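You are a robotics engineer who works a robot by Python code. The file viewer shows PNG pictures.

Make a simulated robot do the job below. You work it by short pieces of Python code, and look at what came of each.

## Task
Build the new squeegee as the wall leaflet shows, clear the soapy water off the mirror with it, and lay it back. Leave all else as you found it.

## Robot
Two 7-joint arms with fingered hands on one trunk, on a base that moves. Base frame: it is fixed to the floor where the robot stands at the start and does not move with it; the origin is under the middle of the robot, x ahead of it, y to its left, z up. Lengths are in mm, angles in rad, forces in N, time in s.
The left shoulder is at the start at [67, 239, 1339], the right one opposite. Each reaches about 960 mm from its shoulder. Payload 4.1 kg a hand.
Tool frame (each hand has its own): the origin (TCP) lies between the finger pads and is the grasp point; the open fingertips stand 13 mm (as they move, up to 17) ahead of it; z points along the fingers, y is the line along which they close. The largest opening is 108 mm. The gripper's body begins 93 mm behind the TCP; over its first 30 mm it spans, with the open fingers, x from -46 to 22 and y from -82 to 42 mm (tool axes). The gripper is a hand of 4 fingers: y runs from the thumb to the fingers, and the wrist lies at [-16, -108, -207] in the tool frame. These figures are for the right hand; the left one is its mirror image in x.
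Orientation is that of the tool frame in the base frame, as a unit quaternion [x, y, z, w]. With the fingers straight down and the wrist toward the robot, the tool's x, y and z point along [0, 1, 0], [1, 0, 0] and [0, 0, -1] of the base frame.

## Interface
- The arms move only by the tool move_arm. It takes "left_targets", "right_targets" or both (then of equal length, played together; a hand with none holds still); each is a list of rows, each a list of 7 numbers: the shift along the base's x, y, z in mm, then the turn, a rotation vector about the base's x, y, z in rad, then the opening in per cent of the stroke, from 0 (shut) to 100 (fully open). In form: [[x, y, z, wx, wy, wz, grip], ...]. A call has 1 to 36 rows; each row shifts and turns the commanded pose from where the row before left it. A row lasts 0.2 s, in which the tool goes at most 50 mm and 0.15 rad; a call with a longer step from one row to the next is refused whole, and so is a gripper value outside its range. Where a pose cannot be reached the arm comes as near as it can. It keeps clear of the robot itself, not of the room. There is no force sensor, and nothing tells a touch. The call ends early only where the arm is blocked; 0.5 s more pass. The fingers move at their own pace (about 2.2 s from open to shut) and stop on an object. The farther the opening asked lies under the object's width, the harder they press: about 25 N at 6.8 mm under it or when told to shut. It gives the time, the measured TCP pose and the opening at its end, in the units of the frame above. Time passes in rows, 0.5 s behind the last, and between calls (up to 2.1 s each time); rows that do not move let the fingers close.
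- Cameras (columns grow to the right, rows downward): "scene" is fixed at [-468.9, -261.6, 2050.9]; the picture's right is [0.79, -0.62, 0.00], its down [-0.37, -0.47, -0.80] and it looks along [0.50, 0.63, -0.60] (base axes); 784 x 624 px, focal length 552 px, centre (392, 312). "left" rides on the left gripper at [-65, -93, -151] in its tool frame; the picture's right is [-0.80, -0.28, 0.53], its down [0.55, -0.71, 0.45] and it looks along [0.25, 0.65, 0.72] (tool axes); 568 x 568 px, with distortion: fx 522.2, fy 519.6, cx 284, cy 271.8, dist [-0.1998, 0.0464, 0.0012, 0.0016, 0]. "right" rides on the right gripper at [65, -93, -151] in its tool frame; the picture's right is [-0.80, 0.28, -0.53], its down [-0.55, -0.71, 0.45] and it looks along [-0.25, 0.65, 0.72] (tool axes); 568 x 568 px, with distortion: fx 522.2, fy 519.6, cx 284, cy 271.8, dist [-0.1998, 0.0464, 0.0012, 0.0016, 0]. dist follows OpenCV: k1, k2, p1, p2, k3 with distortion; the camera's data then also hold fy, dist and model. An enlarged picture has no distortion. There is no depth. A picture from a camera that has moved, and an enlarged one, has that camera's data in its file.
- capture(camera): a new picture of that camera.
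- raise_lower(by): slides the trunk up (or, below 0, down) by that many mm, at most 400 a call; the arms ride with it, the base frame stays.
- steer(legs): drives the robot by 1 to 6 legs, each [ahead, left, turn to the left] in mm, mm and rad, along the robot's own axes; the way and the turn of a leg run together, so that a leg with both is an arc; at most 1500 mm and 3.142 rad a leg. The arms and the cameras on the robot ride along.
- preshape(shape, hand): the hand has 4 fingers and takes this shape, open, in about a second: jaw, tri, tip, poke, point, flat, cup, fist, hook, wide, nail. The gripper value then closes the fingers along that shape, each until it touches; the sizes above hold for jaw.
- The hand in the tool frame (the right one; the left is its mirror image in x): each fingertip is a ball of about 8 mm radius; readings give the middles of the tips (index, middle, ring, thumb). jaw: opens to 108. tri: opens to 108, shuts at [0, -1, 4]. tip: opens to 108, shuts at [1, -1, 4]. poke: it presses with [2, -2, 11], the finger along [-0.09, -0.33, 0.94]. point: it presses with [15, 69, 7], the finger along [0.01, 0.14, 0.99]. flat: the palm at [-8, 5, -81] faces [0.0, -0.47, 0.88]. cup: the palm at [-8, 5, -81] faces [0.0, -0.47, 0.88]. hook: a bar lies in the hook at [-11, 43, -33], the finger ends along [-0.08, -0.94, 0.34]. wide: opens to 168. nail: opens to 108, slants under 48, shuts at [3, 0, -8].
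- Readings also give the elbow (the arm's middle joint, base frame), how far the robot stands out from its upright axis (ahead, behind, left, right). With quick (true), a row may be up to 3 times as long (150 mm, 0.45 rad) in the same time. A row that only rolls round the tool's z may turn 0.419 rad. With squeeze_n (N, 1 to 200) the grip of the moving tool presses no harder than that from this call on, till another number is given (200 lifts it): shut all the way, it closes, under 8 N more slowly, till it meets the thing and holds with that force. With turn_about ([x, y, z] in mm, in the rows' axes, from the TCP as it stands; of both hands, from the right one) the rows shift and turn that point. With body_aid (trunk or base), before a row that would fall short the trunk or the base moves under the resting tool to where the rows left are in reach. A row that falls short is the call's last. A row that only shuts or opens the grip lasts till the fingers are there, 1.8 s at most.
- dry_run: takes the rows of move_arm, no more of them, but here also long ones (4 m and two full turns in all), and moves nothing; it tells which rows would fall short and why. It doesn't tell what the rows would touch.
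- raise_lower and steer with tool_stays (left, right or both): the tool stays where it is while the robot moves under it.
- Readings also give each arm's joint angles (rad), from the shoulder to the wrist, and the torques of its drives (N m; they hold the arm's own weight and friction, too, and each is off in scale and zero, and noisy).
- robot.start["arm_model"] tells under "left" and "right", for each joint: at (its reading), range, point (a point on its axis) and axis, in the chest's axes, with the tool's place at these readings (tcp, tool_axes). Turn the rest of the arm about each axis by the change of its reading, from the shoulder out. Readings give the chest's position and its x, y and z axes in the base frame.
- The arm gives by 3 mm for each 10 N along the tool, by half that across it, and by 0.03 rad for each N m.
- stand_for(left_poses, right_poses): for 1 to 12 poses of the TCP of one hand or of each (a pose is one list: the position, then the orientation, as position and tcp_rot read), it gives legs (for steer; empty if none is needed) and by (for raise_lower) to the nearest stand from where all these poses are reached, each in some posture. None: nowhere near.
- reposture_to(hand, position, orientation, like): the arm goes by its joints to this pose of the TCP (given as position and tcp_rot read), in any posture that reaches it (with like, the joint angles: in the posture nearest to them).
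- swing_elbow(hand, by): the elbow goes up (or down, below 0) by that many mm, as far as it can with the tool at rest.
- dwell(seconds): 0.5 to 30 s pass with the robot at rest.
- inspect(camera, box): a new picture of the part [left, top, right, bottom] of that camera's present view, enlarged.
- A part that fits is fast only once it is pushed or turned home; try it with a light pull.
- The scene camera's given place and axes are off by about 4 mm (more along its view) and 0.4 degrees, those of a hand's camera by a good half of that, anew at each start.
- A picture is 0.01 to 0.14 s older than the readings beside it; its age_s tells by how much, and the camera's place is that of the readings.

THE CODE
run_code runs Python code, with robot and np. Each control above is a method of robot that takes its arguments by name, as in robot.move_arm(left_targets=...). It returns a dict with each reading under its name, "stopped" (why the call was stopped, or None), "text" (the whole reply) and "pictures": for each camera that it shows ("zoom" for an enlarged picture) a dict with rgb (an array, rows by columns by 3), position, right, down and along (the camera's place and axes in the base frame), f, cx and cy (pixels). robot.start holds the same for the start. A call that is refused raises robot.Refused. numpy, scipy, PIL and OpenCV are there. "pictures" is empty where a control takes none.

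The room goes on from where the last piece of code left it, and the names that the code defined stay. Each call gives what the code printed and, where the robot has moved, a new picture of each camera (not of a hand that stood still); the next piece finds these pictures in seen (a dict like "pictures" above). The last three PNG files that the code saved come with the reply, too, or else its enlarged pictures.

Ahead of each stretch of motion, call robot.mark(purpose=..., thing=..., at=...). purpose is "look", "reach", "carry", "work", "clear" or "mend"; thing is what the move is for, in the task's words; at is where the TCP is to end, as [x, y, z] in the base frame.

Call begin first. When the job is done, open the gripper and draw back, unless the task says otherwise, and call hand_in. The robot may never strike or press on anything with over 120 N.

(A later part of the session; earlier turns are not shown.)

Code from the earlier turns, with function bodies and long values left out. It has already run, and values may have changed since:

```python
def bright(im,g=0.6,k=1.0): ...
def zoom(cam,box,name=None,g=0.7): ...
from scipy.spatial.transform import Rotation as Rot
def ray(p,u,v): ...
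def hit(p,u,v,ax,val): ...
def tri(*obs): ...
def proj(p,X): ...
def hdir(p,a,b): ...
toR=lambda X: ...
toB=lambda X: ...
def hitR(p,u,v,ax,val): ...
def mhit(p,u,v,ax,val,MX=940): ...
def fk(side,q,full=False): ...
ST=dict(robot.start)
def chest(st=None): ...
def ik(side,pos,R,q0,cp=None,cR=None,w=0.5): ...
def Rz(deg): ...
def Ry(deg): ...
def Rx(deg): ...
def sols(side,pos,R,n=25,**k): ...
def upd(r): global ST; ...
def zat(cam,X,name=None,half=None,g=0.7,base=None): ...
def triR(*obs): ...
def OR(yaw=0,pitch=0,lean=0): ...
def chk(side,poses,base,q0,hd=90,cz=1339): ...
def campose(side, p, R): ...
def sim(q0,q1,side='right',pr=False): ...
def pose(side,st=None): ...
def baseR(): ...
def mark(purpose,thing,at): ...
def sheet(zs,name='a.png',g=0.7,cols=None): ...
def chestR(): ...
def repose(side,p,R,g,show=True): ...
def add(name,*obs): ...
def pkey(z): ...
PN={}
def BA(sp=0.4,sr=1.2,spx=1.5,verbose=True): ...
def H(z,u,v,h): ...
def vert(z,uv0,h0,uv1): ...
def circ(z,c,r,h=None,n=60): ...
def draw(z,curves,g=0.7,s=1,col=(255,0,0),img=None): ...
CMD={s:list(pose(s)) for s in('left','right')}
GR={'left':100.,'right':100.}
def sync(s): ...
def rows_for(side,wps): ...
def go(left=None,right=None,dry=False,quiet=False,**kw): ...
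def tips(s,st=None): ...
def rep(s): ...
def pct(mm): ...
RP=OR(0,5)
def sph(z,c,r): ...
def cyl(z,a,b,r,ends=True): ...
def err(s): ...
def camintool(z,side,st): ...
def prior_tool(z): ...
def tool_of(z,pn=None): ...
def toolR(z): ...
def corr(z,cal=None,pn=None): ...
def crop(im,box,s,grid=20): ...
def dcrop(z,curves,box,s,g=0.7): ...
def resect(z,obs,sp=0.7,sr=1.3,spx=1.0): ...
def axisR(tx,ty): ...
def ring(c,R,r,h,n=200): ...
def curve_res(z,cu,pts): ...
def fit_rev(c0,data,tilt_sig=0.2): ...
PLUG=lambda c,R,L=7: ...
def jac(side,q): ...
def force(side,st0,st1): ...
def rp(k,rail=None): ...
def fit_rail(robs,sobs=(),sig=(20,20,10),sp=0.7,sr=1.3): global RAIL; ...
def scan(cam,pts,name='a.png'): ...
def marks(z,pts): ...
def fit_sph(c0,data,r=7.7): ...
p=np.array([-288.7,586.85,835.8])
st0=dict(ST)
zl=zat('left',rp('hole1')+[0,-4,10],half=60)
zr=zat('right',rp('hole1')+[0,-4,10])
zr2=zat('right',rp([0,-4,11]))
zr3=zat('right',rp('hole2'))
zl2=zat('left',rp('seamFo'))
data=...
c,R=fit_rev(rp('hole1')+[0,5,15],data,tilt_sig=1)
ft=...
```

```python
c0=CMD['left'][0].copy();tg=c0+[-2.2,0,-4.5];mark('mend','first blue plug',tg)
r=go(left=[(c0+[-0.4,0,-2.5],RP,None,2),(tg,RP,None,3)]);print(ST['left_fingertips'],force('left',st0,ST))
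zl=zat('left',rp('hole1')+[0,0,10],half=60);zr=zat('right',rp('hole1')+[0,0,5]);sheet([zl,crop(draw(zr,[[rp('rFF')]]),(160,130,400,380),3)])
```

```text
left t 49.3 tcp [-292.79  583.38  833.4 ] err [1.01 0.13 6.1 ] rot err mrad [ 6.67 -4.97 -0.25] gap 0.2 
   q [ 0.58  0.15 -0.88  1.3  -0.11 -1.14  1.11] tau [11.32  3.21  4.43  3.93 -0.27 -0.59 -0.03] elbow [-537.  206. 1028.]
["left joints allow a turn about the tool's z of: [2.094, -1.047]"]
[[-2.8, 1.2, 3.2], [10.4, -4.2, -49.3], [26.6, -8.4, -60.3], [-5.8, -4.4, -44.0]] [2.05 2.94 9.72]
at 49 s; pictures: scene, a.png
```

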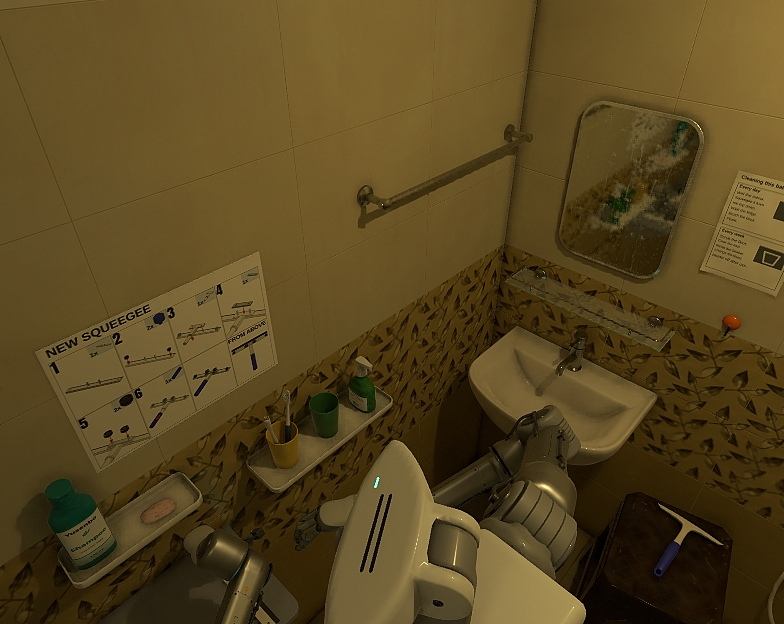

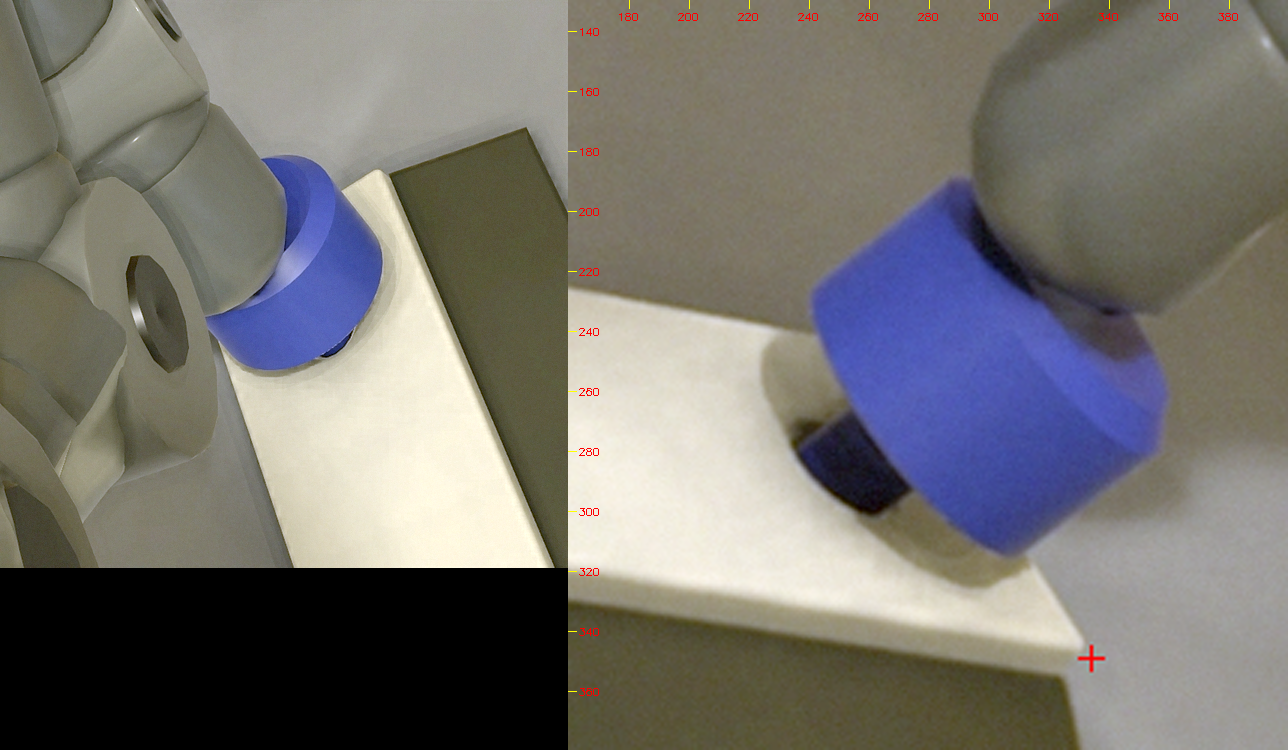

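```python
zr2=zat('right',rp([0,0,11]));zl2=zat('left',rp('seamFo'))
sheet([marks(zr,['rFF','seamFo','lipF']),marks(zr2,['stud1','stud2']),marks(zl2,['seamFo'])],'a.png')
sheet([crop(zl,(160,130,400,400),3),crop(zr,(200,130,420,380),3)],'c.png')
```

```text
at 49 s; pictures: a.png, c.png
```

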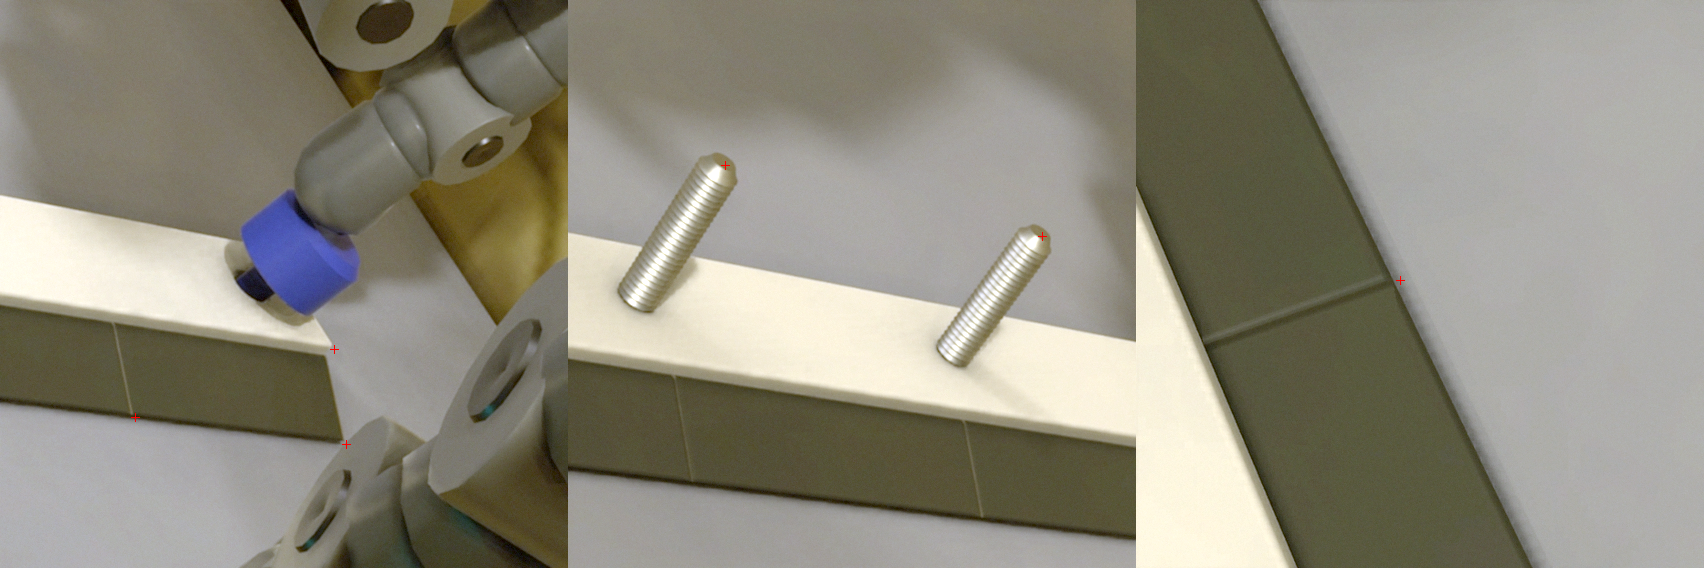

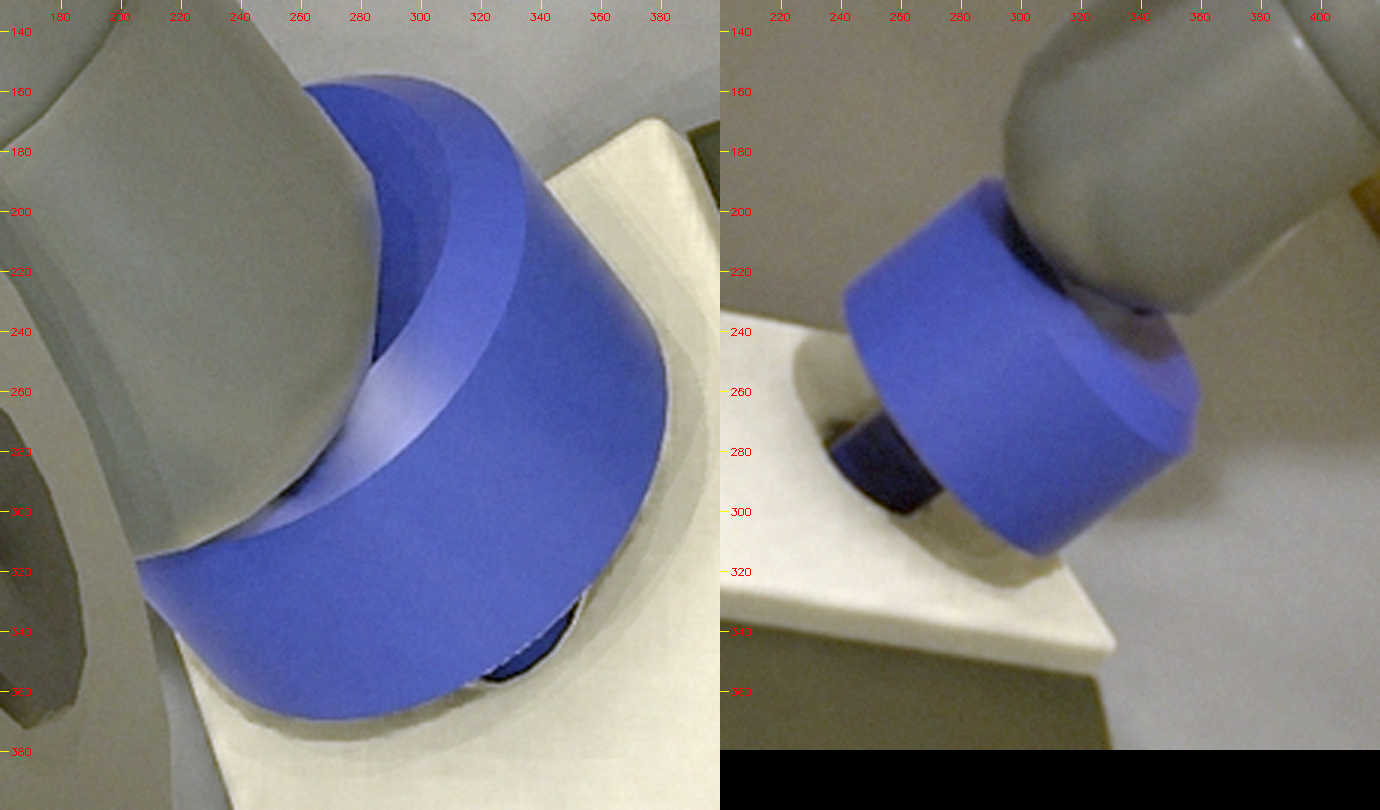

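```python
fit_rail([(zr,'rFF',332,346),(zr,'seamFo',133,415),(zr,'lipF',344,441),(zr2,'stud1',469,232),(zr2,'stud2',153,161),(zl,'lipF',526,128),(zl2,'seamFo',254,278),(zl,'rFF',379,170)])
data=[(zl,6.5,0,[(272,157),(292,164),(305,180),(310,203),(302,228),(285,250)]),(zl,8,-1.5,[(285,154),(310,160),(328,178),(335,203),(327,235),(305,268),(275,292),(250,305)]),(zl,8,-10,[(382,260),(376,292),(355,327),(322,355),(280,369),(248,365)]),
 (zr,6.5,0,[(357,254),(330,256),(345,265)]),(zr,8,-1.5,[(290,215),(305,240),(325,265),(345,279)]),(zr,8,-10,[(241,233),(249,255),(264,280),(284,302),(303,314)])]
c,R=fit_rev(rp('hole1')+[0,5,15],data,tilt_sig=1)
print('pin tip',c+R@[0,0,-17],'hole',rp('hole1'),'tool',toolR(zl)[0],'CMD',CMD['left'][0],'tips',tips('left')[0])
ft=fit_sph(tips('left')[0],[(zr,[(294,175),(299,200),(314,222),(335,232),(355,233)]),(zl,[(287,210),(281,255),(255,295),(284,188)])])
print('tip in tool',toolR(zl)[1].T@(ft-toolR(zl)[0]),'in plug',R.T@(ft-c))
sheet([draw(z,PLUG(c,R)+[sph(z,ft,7.7)]) for z in(zl,zr)])
```

```text
left [ 0.14 -0.34 -1.27 -0.23  0.   -0.33]
right [-0.14  0.34 -0.35 -0.33  0.    0.17]
RAIL [-289.22  486.09    1.29] res [-0.3  0.  -0.5 -0.8 -0.   0.1  1.2  0.3 -0.1  0.2  0.6  0.2 -0.3 -0.1  0.   0. ]
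centre [-290.2   589.29  821.05] axis [0.1  0.22 0.97] rms 1.46
pin tip [-291.95  585.5   804.57] hole [-291.24  585.06  807.74] tool [-292.89  583.18  832.17] CMD [-293.8   583.25  827.3 ] tips [-289.97  584.88  830.34]
sphere [-290.59  585.26  830.04] [-0.1  0.4 -0.8 -0.   0.6  0.6  0.7 -0.6 -1.1]
tip in tool [-2.29  1.87  2.32] in plug [-1.26 -5.93  7.78]
at 49 s; pictures: a.png
```

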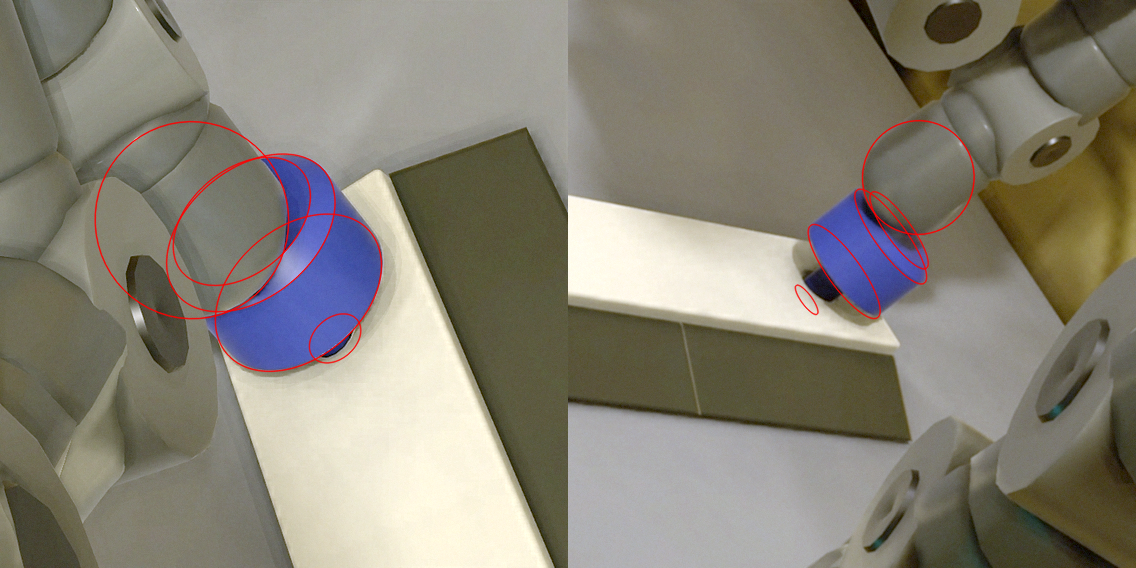

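```python
c0=CMD['left'][0].copy();tg=c0+[-1.8,-4.5,-0.5];mark('mend','first blue plug',tg)
r=go(left=[(tg,RP,None,5)]);print(ST['left_fingertips'],force('left',st0,ST))
zl=zat('left',rp('hole1')+[0,0,10],half=60);zr=zat('right',rp('hole1')+[0,0,5]);sheet([zl,crop(draw(zr,[[rp('rFF')]]),(160,130,400,380),3)])
```

```text
left t 50.8 tcp [-295.62  581.99  830.9 ] err [-0.02  3.24  4.1 ] rot err mrad [ 8.51 -7.19  1.65] gap 0.2 
   q [ 0.56  0.15 -0.88  1.31 -0.12 -1.14  1.11] tau [ 9.67  2.12  3.88  4.18  0.53 -1.25 -0.17] elbow [-544.  204. 1027.]
["left joints allow a turn about the tool's z of: [2.094, -1.047]"]
[[-2.4, 3.4, 3.6], [10.4, -4.2, -49.3], [26.6, -8.4, -60.3], [-5.8, -4.4, -44.0]] [2.88 9.85 8.8 ]
at 51 s; pictures: scene, a.png
```

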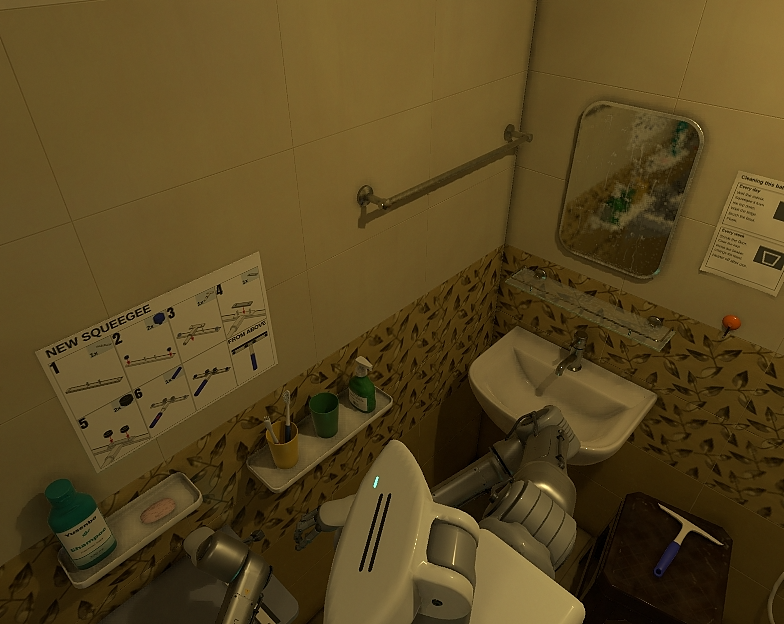

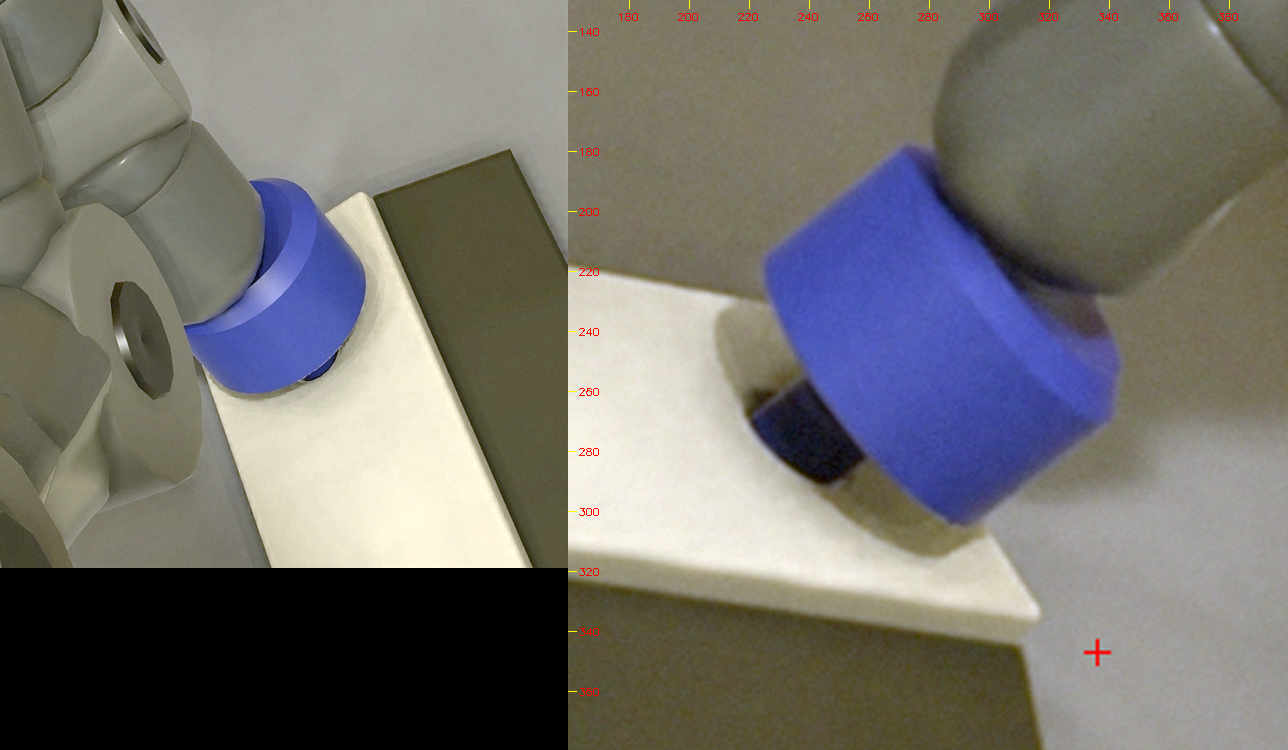

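```python
c0=CMD['left'][0].copy();tg=c0+[0.5,0.5,-5.5];mark('work','first blue plug',tg)
r=go(left=[(tg,RP,None,4)]);print(ST['left_fingertips'],force('left',st0,ST))
zl=zat('left',rp('hole1')+[0,0,10],half=60);zr=zat('right',rp('hole1')+[0,0,5]);sheet([zl,crop(draw(zr,[[rp('rFF')]]),(160,130,400,380),3)])
```

```text
left t 52.1 tcp [-295.46  581.05  828.9 ] err [-0.36  1.8   7.6 ] rot err mrad [ 6.81 -3.06  1.83] gap 0.2 
   q [ 0.57  0.15 -0.88  1.3  -0.12 -1.13  1.11] tau [ 6.75 -0.15  1.5   2.92  2.11 -0.94 -0.11] elbow [-538.  204. 1026.]
["left joints allow a turn about the tool's z of: [2.094, -1.047]"]
[[-4.1, -7.1, -0.2], [10.4, -4.2, -49.3], [26.6, -8.4, -60.3], [-5.8, -4.4, -44.0]] [-1.31 10.31 16.31]
at 53 s; pictures: scene, left, a.png
```

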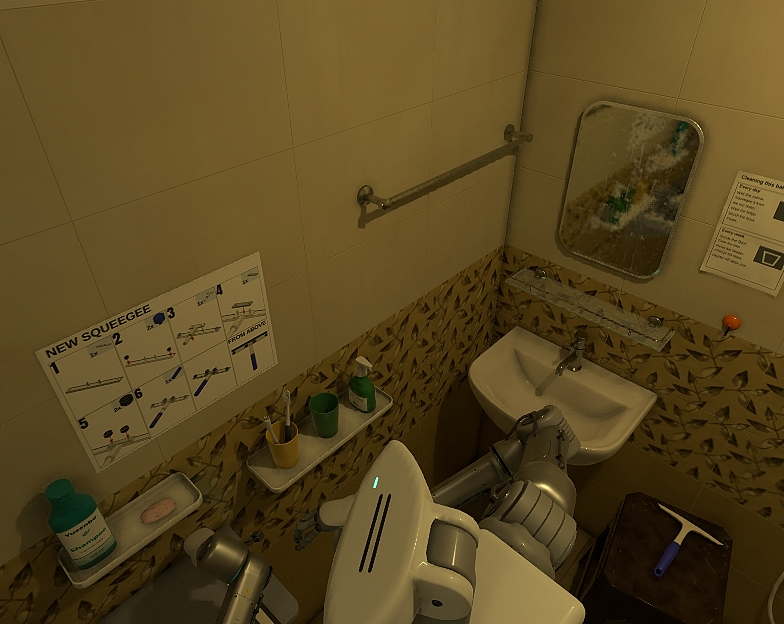

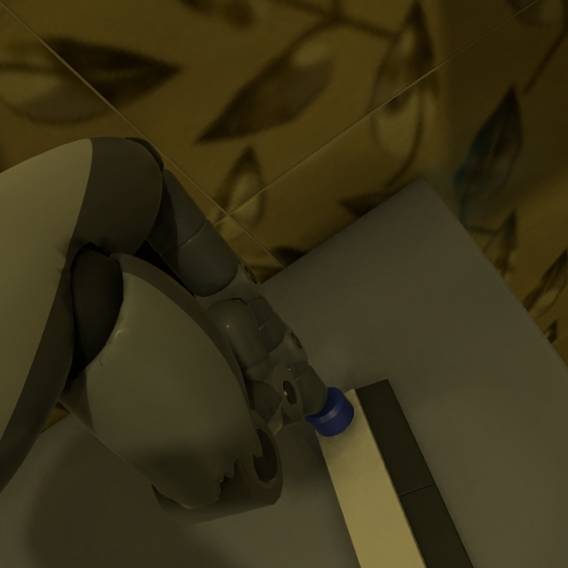

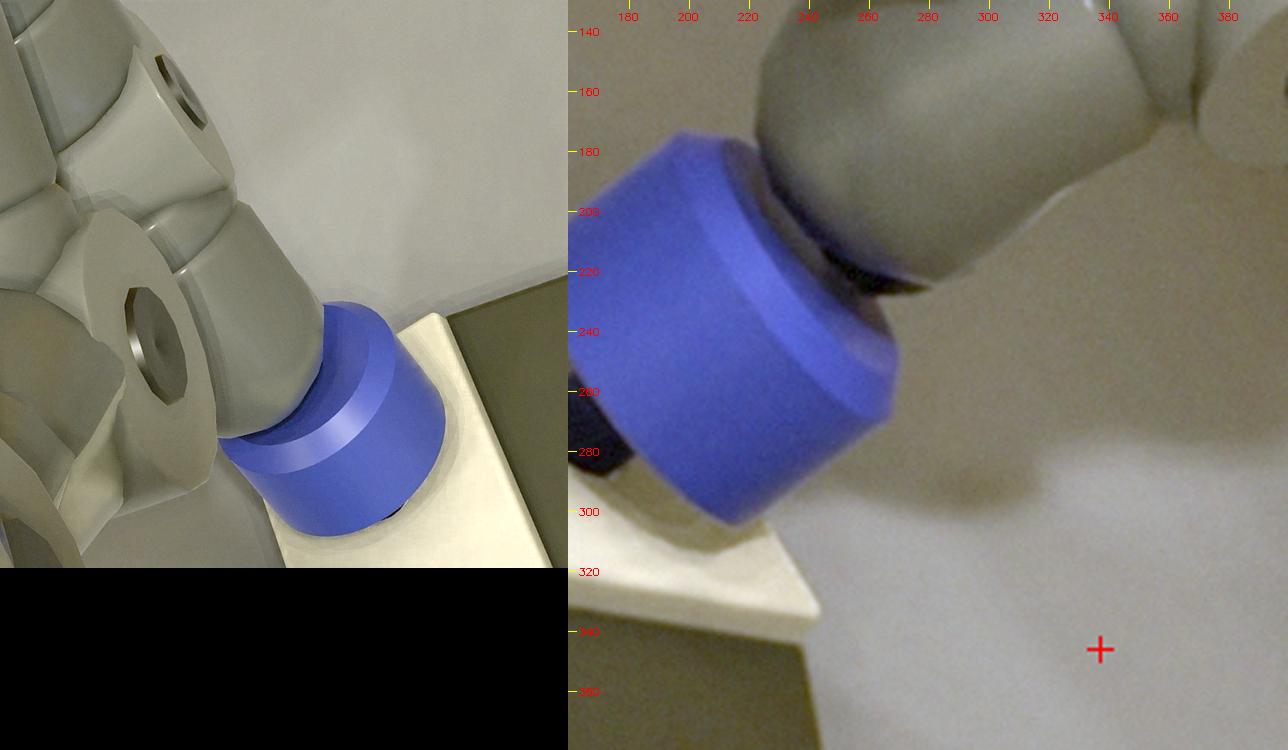

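```python
cp,cR=chestR();b,hd=baseR()
ctr=np.array([-330,460,0.]);phi=45
def at(a,c,z): return list(ctr+Rz(phi)@[a,c,z])
poses=dict(studs=([-291,470,830],OR(0,0)),studs2=(at(0,0,830),OR(phi)),far=(at(0,99,822),OR(phi-90)),fart=(at(0,99,822),Rot.from_rotvec(np.radians(13)*(Rz(phi)@[-1,0,0])).as_matrix()@OR(phi-90)),near=(at(0,-99,822),OR(phi-90)),neck=(at(-40,0,822),OR(phi)),plate=(at(0,0,812),OR(phi-90,5)),n1=(at(0,24,830),OR(40)),n2=(at(0,24,830),OR(-80)),n3=(at(0,-24,830),OR(40)),grip0=(at(-190,0,820),OR(phi)),grip1=(at(-140,0,820),OR(phi)),grip2=(at(-190,0,820),OR(phi,0,-20)))
chk('left',poses,b,ST['left_joint angles'],hd=hd)
c0=CMD['left'][0].copy();tg=np.array([-293,530,868.]);mark('mend','blade rail',tg)
r=go(left=[(c0+[0,1,10],RP,None,2),(c0+[0,0,40],RP,None,2),(tg,OR(0,0),None,2)])
r=upd(robot.preshape(shape='tri',hand='left'));print(ST['left_fingertips'],ST['left_finger_gap']);GR['left']=100;rep('left')
```

```text
studs      [ 0.4   0.17 -0.93  1.6  -0.14 -1.36  1.09] err 0.0 marg 0.58 elb [-559.  142.  996.] wr [-307.  362. 1037.] a6 [ 0.46 -0.71 -0.53]
studs2     [ 0.37 -0.03 -0.78  1.43 -0.4  -1.74  1.6 ] err 0.0 marg 0.27 elb [-487.  125.  990.] wr [-265.  372. 1037.] a6 [ 0.54 -0.59 -0.6 ]
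far        [ 0.55  0.57 -0.91  1.59  0.68 -0.85  0.17] err 0.0 marg 0.92 elb [-694.  195. 1071.] wr [-488.  465. 1029.] a6 [ 0.6  -0.79 -0.1 ]
fart       [ 0.59  0.58 -0.84  1.49  1.05 -0.85 -0.01] err 0.0 marg 0.98 elb [-694.  208. 1082.] wr [-521.  498. 1020.] a6 [ 0.69 -0.69  0.23]
near       [ 0.32  0.3  -0.97  1.82  0.21 -1.12  0.38] err 0.0 marg 0.69 elb [-612.  115.  993.] wr [-348.  325. 1029.] a6 [ 0.45 -0.87 -0.22]
neck       [ 0.24 -0.03 -0.73  1.53 -0.51 -1.71  1.52] err 0.0 marg 0.3 elb [-494.   81.  974.] wr [-293.  344. 1029.] a6 [ 0.6  -0.53 -0.6 ]
plate      [ 0.54  0.6  -1.19  1.73  0.33 -0.73  0.62] err 0.0 marg 0.79 elb [-702.  187. 1069.] wr [-430.  382. 1009.] a6 [ 0.27 -0.88 -0.39]
n1         [ 0.45  0.13 -0.91  1.49 -0.21 -1.72  1.66] err 0.0 marg 0.29 elb [-538.  159. 1004.] wr [-290.  384. 1037.] a6 [ 0.45 -0.66 -0.6 ]
n2         [ 0.52  0.43 -0.72  1.6   1.03 -1.14 -0.62] err 0.0 marg 0.83 elb [-650.  191. 1046.] wr [-456.  474. 1037.] a6 [ 0.6  -0.72  0.35]
n3         [ 0.3  -0.08 -0.76  1.46 -0.5  -1.69  1.49] err 0.0 marg 0.32 elb [-471.   99.  982.] wr [-256.  350. 1037.] a6 [ 0.57 -0.56 -0.6 ]
grip0      [-0.07  0.18 -0.73  1.93 -0.55 -1.7   1.44] err 0.0 marg 0.31 elb [-582.  -35.  959.] wr [-399.  238. 1027.] a6 [ 0.65 -0.47 -0.6 ]
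grip1      [ 0.03  0.11 -0.73  1.81 -0.55 -1.72  1.46] err 0.0 marg 0.29 elb [-552.    5.  958.] wr [-364.  273. 1027.] a6 [ 0.64 -0.48 -0.6 ]
grip2      [-0.23  0.27 -0.69  2.01 -0.56 -1.31  1.65] err 0.0 marg 0.5 elb [-616.  -99.  971.] wr [-449.  188. 1009.] a6 [ 0.65 -0.47 -0.59]
left t 54.3 tcp [-291.44  529.49  868.3 ] err [ 1.56 -0.51  0.3 ] rot err mrad [ 4.29  3.69 -0.18] gap 0.2 
   q [ 0.55  0.2  -0.92  1.56 -0.01 -1.39  1.09] tau [15.3   0.54  6.29  7.26 -2.41  0.53  0.26] elbow [-564.  201. 1028.]
["left joints allow a turn about the tool's z of: [2.618, -1.222]"]
[[-6.6, 54.9, 6.3], [10.5, 57.4, 3.6], [26.6, -8.4, -60.3], [6.6, -58.9, 3.4]] 103.2
left t 55.2 tcp [-291.75  529.44  868.4 ] err [ 1.25 -0.56  0.4 ] rot err mrad [-1.85  2.14 -2.17] gap 103.2 
   q [ 0.55  0.21 -0.91  1.57 -0.01 -1.39  1.09] tau [14.98  0.65  6.71  8.36 -2.25  0.59  0.09] elbow [-564.  201. 1028.]
at 55 s; pictures: scene, left
```

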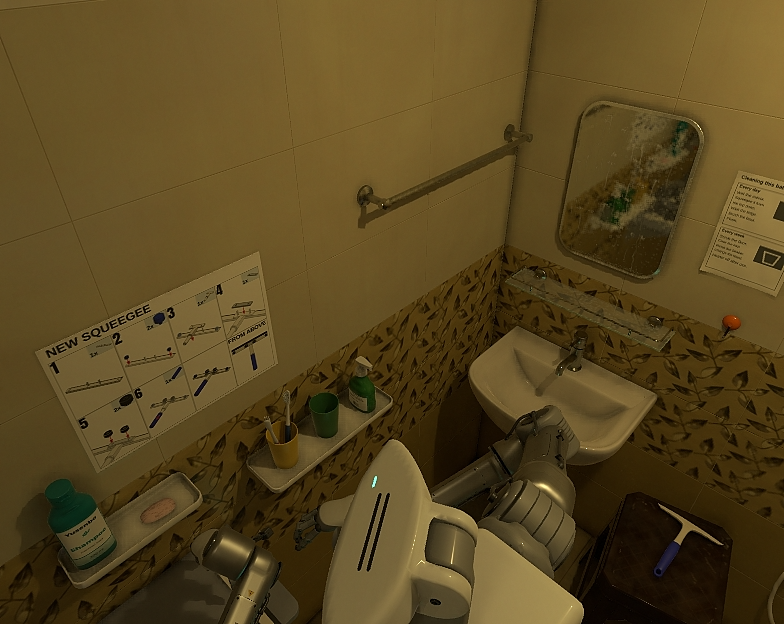

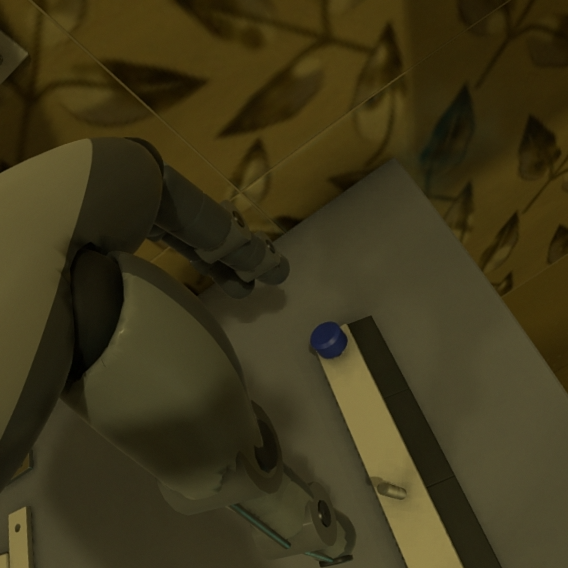

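```python
RAIL=np.array([-290.,470,1.5])
zl=zat('left',rp('hole1')+[5,0,8],half=55);zr=zat('right',rp('hole1')+[0,0,5]);zr2=zat('right',rp([0,0,11]));zr3=zat('right',rp('hole2'));zl2=zat('left',rp('stud1'))
sheet([marks(zr,['rFF','seamFo']),marks(zr2,['stud1','stud2']),marks(zr3,['hole2'])],'a.png')
sheet([marks(zl,['lipF','rFF']),marks(zl2,['stud1'])],'b.png')
sheet([crop(zl,(120,170,360,420),3),crop(zr,(180,140,400,380),3)],'c.png')
```

```text
at 55 s; pictures: a.png, b.png, c.png
```

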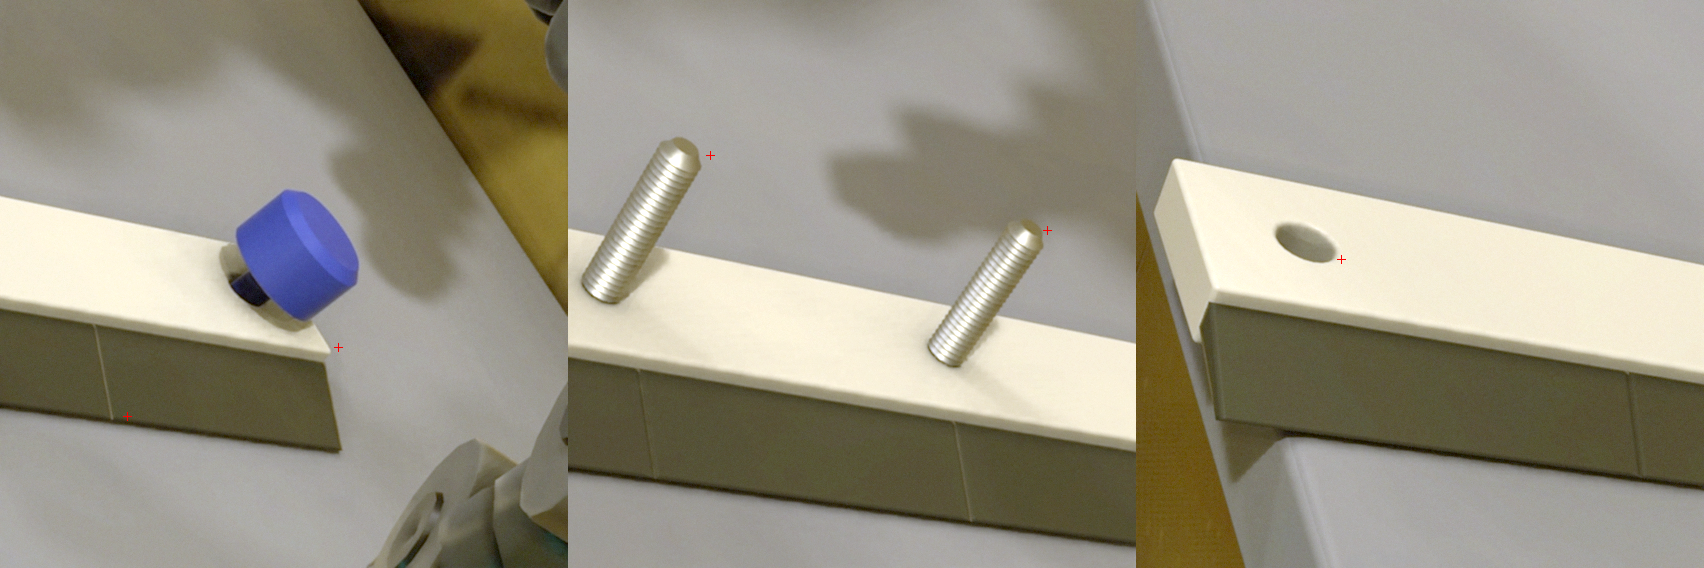

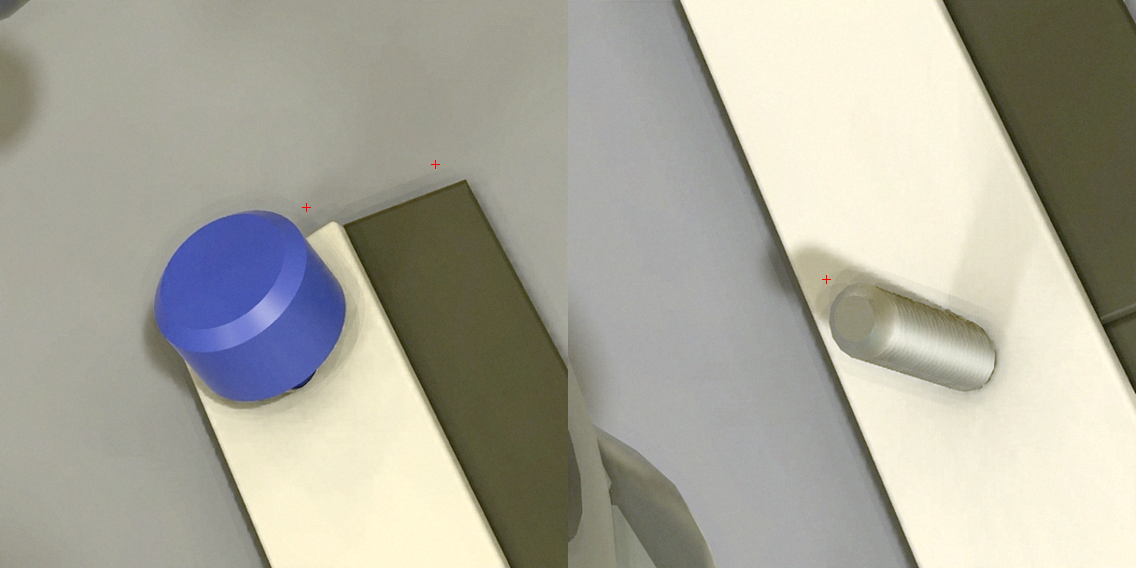

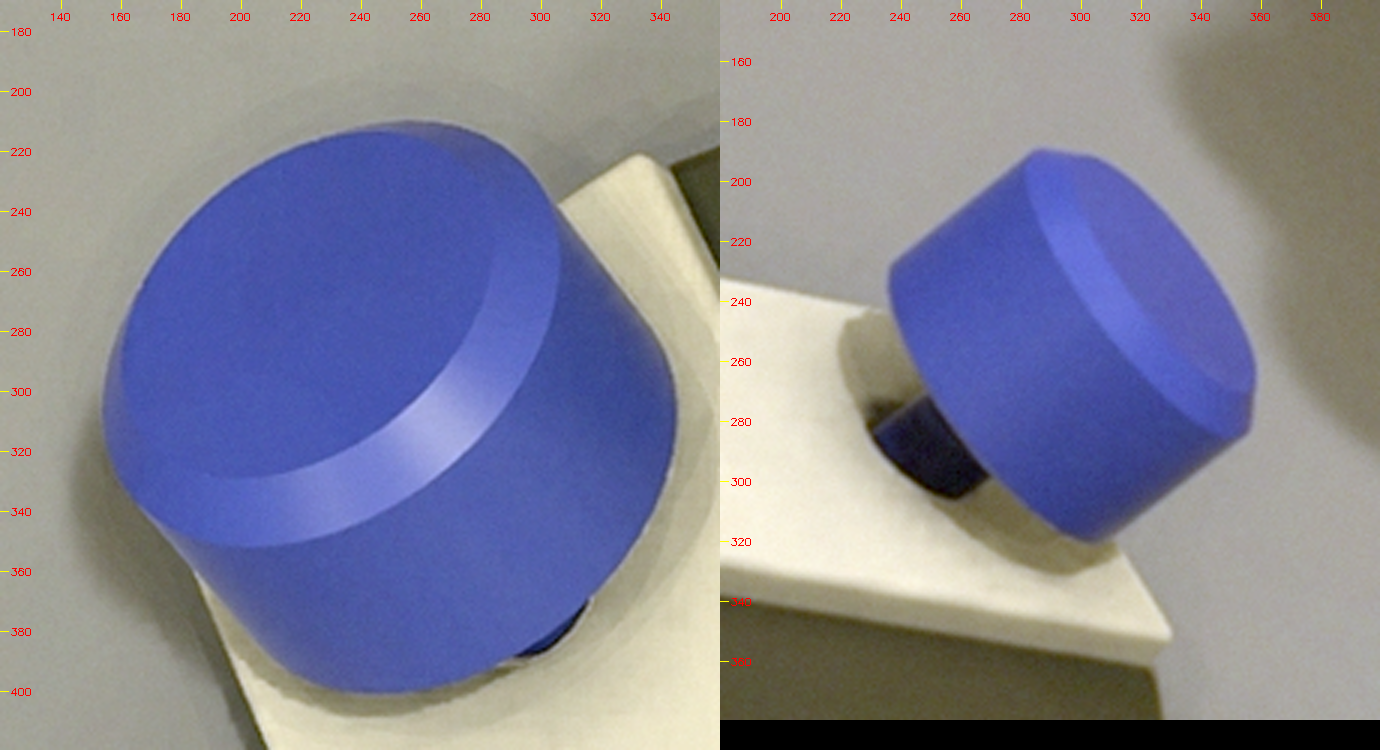

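```python
fit_rail([(zr,'rFF',330,352),(zr,'seamFo',113,419),(zr,'lipF',341,450),(zr2,'stud1',459,227),(zr2,'stud2',116,145),(zr3,'hole2',170,242),(zl,'lipF',466,180),(zl2,'stud1',286,318),(zl,'rFF',335,222)])
data=[(zl,6.5,0,[(245,213),(268,221),(282,240),(284,262),(273,288),(250,312),(222,326),(195,328),(170,316),(160,290),(172,252),(205,224)]),(zl,8,-1.5,[(255,210),(282,217),(301,237),(306,262),(296,293),(272,324),(240,345),(205,352),(175,342),(154,305)]),(zl,8,-10,[(345,310),(338,336),(317,367),(285,392),(250,400),(220,395)]),
 (zr,6.5,0,[(299,200),(305,220),(320,245),(338,264),(352,270),(318,199),(340,225),(356,252)]),(zr,8,-1.5,[(282,200),(288,222),(303,247),(325,272),(346,284)]),(zr,8,-10,[(236,235),(243,257),(258,282),(278,306),(299,320)])]
c,R=fit_rev(rp('hole1')+[0,5,15],data,tilt_sig=1)
print('pin tip',c+R@[0,0,-17],'hole',rp('hole1'),'tool',toolR(zl)[0],'CMD',CMD['left'][0])
plugL=(Rz(RAIL[2]).T@(c-rp([0,0,0])),Rz(RAIL[2]).T@R[:,2]);print(plugL)
print('table edge',H(zr3,60,150,799.7),H(zr3,150,440,799.7),H(zr3,190,560,799.7))
```

```text
left [ 0.   -0.21  0.15 -0.12 -0.12 -0.59]
right [-0.    0.21 -0.4  -0.24 -0.05  0.42]
RAIL [-289.66  466.7     0.64] res [-0.6  0.1 -0.7 -0.5  0.1  0.2  1.9 -0.5  0.1  0.5 -0.2  0.2 -0.   0.1 -0.2  0.2  0.3 -0.4]
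centre [-289.22  569.6   821.49] axis [0.11 0.21 0.97] rms 1.11
pin tip [-291.1   566.07  804.96] hole [-290.57  565.68  807.74] tool [-292.6   529.41  868.58] CMD [-293.  530.  868.]
(array([  1.6 , 102.89,  13.83]), array([0.11, 0.21, 0.97]))
table edge [-311.17  363.28  799.7 ] [-266.1   363.32  799.7 ] [-249.22  363.6   799.7 ]
at 55 s; pictures: none, as the robot has not moved
```

```python
g0=np.array([-287.5,464.3,823.6]);Rg=OR(4.3)
mark('reach','blade rail',g0)
r=go(left=[(g0+[0,4,26],Rg,pct(64),4),(g0,Rg,pct(64),3),(None,None,pct(45),1)],squeeze_n=6);print(ST['left_fingertips'])
zl=zat('left',rp([0,0,15]),half=130);zr=zat('right',rp([0,0,15]),half=80);sheet([zl,zr])
```

```text
left t 58.3 tcp [-287.35  466.19  824.  ] err [0.15 1.89 0.4 ] rot err mrad [0.15 4.   1.  ] gap 39.8 
   q [ 0.41  0.18 -0.99  1.6  -0.17 -1.42  1.22] tau [12.84 -0.6   5.01  8.43 -2.31  0.47  0.1 ] elbow [-563.  148.  994.]
["left joints allow a turn about the tool's z of: [4.363, -0.873]"]
[[-9.1, 26.0, 4.2], [10.7, 26.2, 3.3], [26.7, -8.1, -62.9], [1.1, -24.2, 1.7]]
at 58 s; pictures: scene, left, a.png
```

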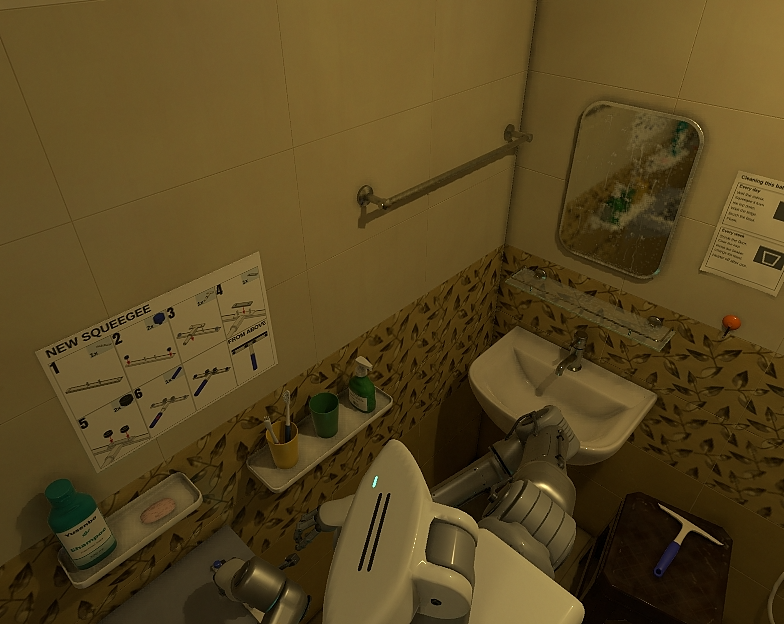

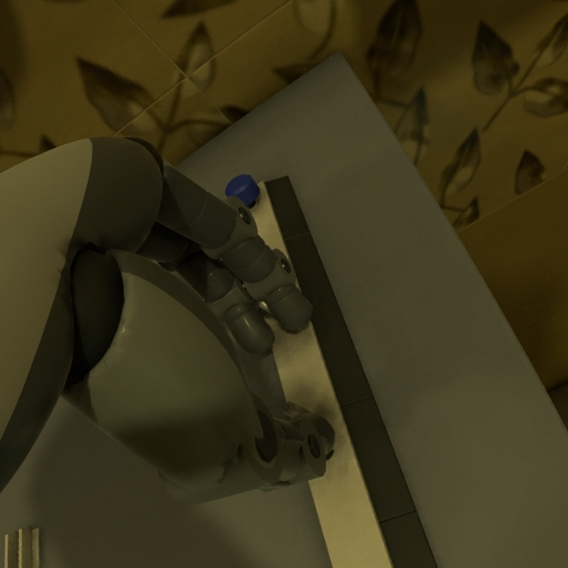

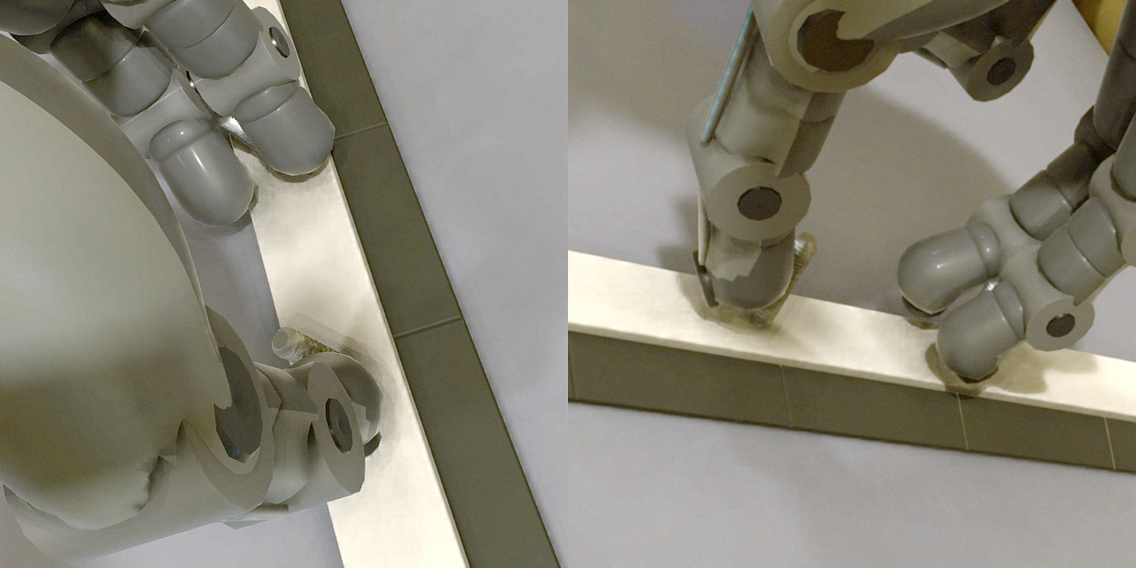

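```python
g1=np.array([-321.4,454.4,823.8]);mark('carry','blade rail',g1)
r=go(left=[(g0*0.6+g1*0.4+[0,4,0],OR(4.3+20),None,4),(g1,OR(4.3+44.4),None,5)]);print(ST['left_fingertips'])
RAIL=np.array([-330,460,45.])
zl=zat('left',rp([0,0,15]),half=130);zr=zat('right',rp([0,0,0]),half=130);sheet([marks(zl,['stud1','stud2']),marks(zr,['hole1','hole2','lipN','lipF'])])
```

```text
left t 60.6 tcp [-322.23  454.02  823.2 ] err [-0.83 -0.38 -0.6 ] rot err mrad [-1.19 -2.57  3.24] gap 43.4 
   q [ 0.38 -0.02 -0.84  1.43 -0.37 -1.8   1.71] tau [13.05 -3.61  2.68  8.3  -2.16 -0.22  0.1 ] elbow [-491.  132.  993.]
["left joints allow a turn about the tool's z of: [5.236, -0.175]"]
[[-9.1, 30.3, 4.6], [9.2, 30.7, 3.5], [27.6, -7.9, -59.8], [2.6, -30.7, 2.5]]
at 61 s; pictures: scene, left, a.png
```

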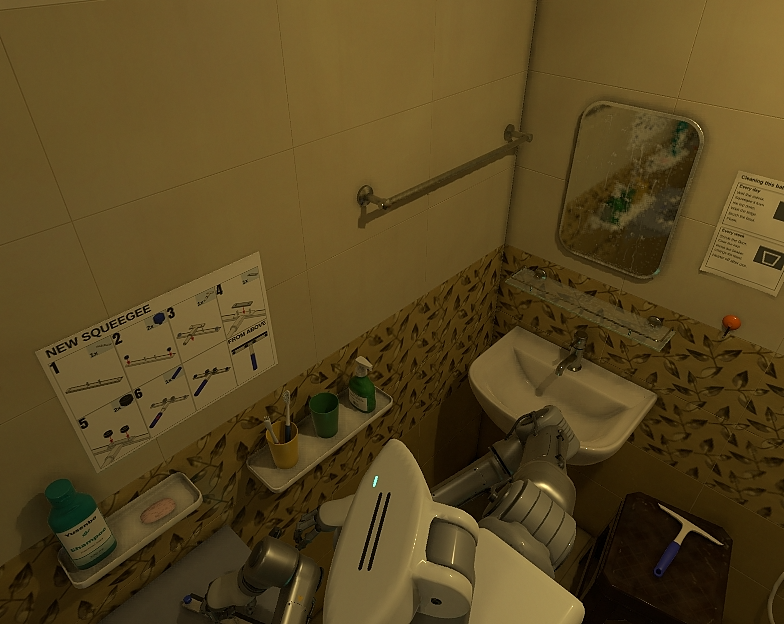

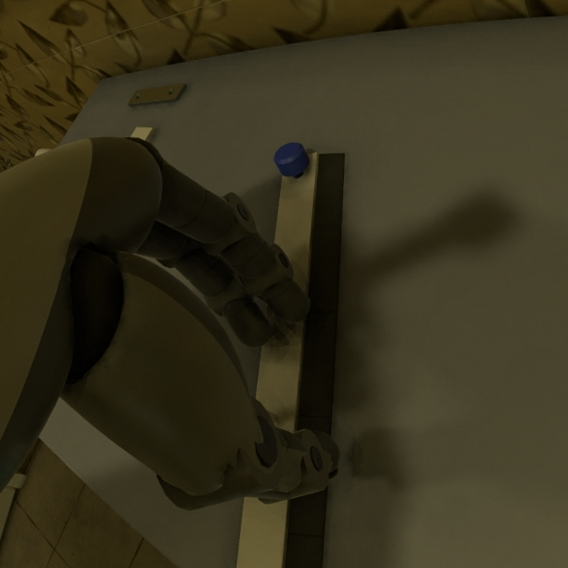

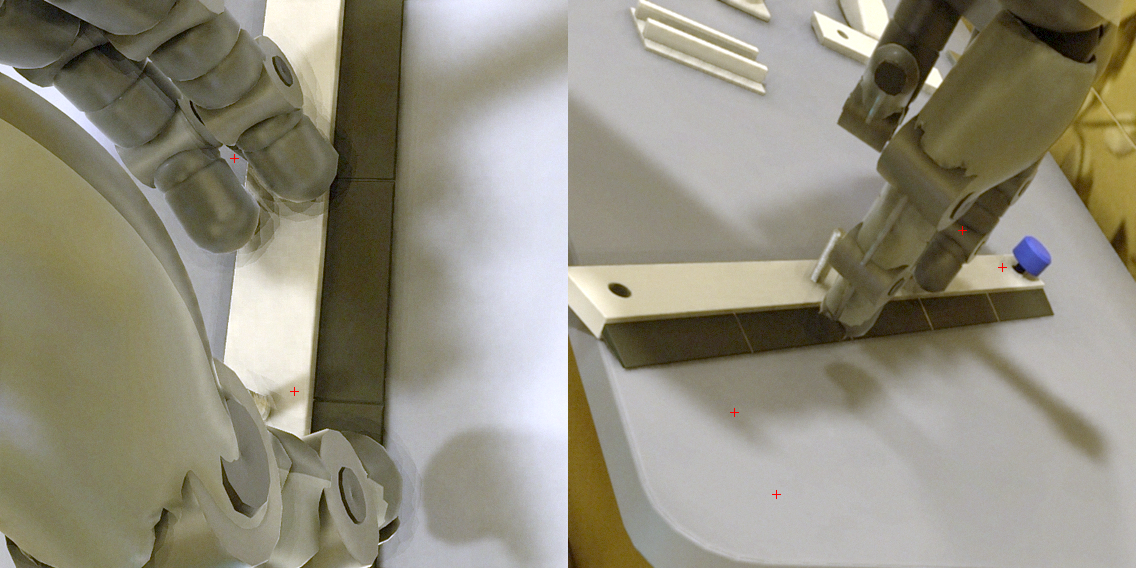

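```python
print(H(zr,51,290,807.7),H(zr,486,315,800.7),H(zr,58,368,800.7))
fit_rail([(zr,'hole2',51,290),(zr,'lipF',486,315),(zr,'lipN',58,368),(zr,'seamFo',431,320),(zl,'seamFo',393,180)],sig=(50,50,50))
print(rp('hole1'),rp('hole2'))
```

```text
[-303.73  369.05  807.7 ] [-364.75  570.34  800.7 ] [-279.28  367.78  800.7 ]
left [-9.91 28.97  1.31  0.13  0.09  0.04]
right [10.16 -8.61 -1.26  0.35 -0.32  0.42]
RAIL [-332.01  449.23   23.14] res [-0.7 -0.2  0.5 -1.  -0.2  0.9  0.3  0.7 -0.2 -0.5]
[-370.72  540.33  807.74] [-293.3   358.12  807.56]
at 61 s; pictures: none, as the robot has not moved
```

```python
PN.pop(pkey(zl));PN.pop(pkey(zr))
fit_rail([(zr,'hole2',51,290),(zr,'lipF',486,315),(zr,'lipN',58,368),(zr,'seamFo',431,320)],sig=(50,50,50))
print(rp('hole1'),rp('hole2'))
c0=CMD['left'][0].copy();y0=RAIL[2]-46;y1=46-33.3
a=np.array([RAIL[0],RAIL[1],0])-OR(y0)@[6,0,0]+[0,0,824.];b=np.array([-330,461,0])-OR(y1)@[6,0,0]+[0,0,824.]
wp=[(c0+[-2,2,3],None,pct(50),1),(c0+[-2,2,24],None,pct(50),2),(a+[0,0,24],OR(y0),pct(36),None),(a,OR(y0),pct(36),3),(b,OR(y1),pct(36),8)]
assert abs(RAIL[2]-23)<3
mark('mend','blade rail',b)
r=go(left=wp,squeeze_n=200);print(ST['left_fingertips'])
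RAIL=np.array([-330,461,46.])
zl=zat('left',rp([0,0,15]),half=130);zr=zat('right',rp([0,0,0]),half=130);sheet([marks(zl,['stud1','stud2']),marks(zr,['hole1','hole2','lipN','lipF'])])
```

```text
right [ 0.   -0.   -0.16 -0.21 -0.21  0.  ]
RAIL [-342.21  460.28   22.94] res [ 0.  -0.4 -0.  -0.4  0.1  0.1 -0.3  1.2]
[-380.61  551.52  807.74] [-303.82  369.04  807.56]
left t 65.6 tcp [-326.01  462.57  824.2 ] err [-1.86  0.25  0.2 ] rot err mrad [ 0.07 -2.    0.07] gap 34.9 
   q [ 0.37  0.2  -0.94  1.64 -0.21 -1.48  1.29] tau [12.26 -0.71  5.38  7.93 -2.18  0.37  0.24] elbow [-576.  137.  991.]
["left joints allow a turn about the tool's z of: [4.538, -0.873]"]
[[-10.1, 25.2, 5.3], [9.8, 26.0, 3.9], [26.8, -7.7, -58.7], [1.6, -26.8, 2.8]]
at 66 s; pictures: scene, left, a.png
```

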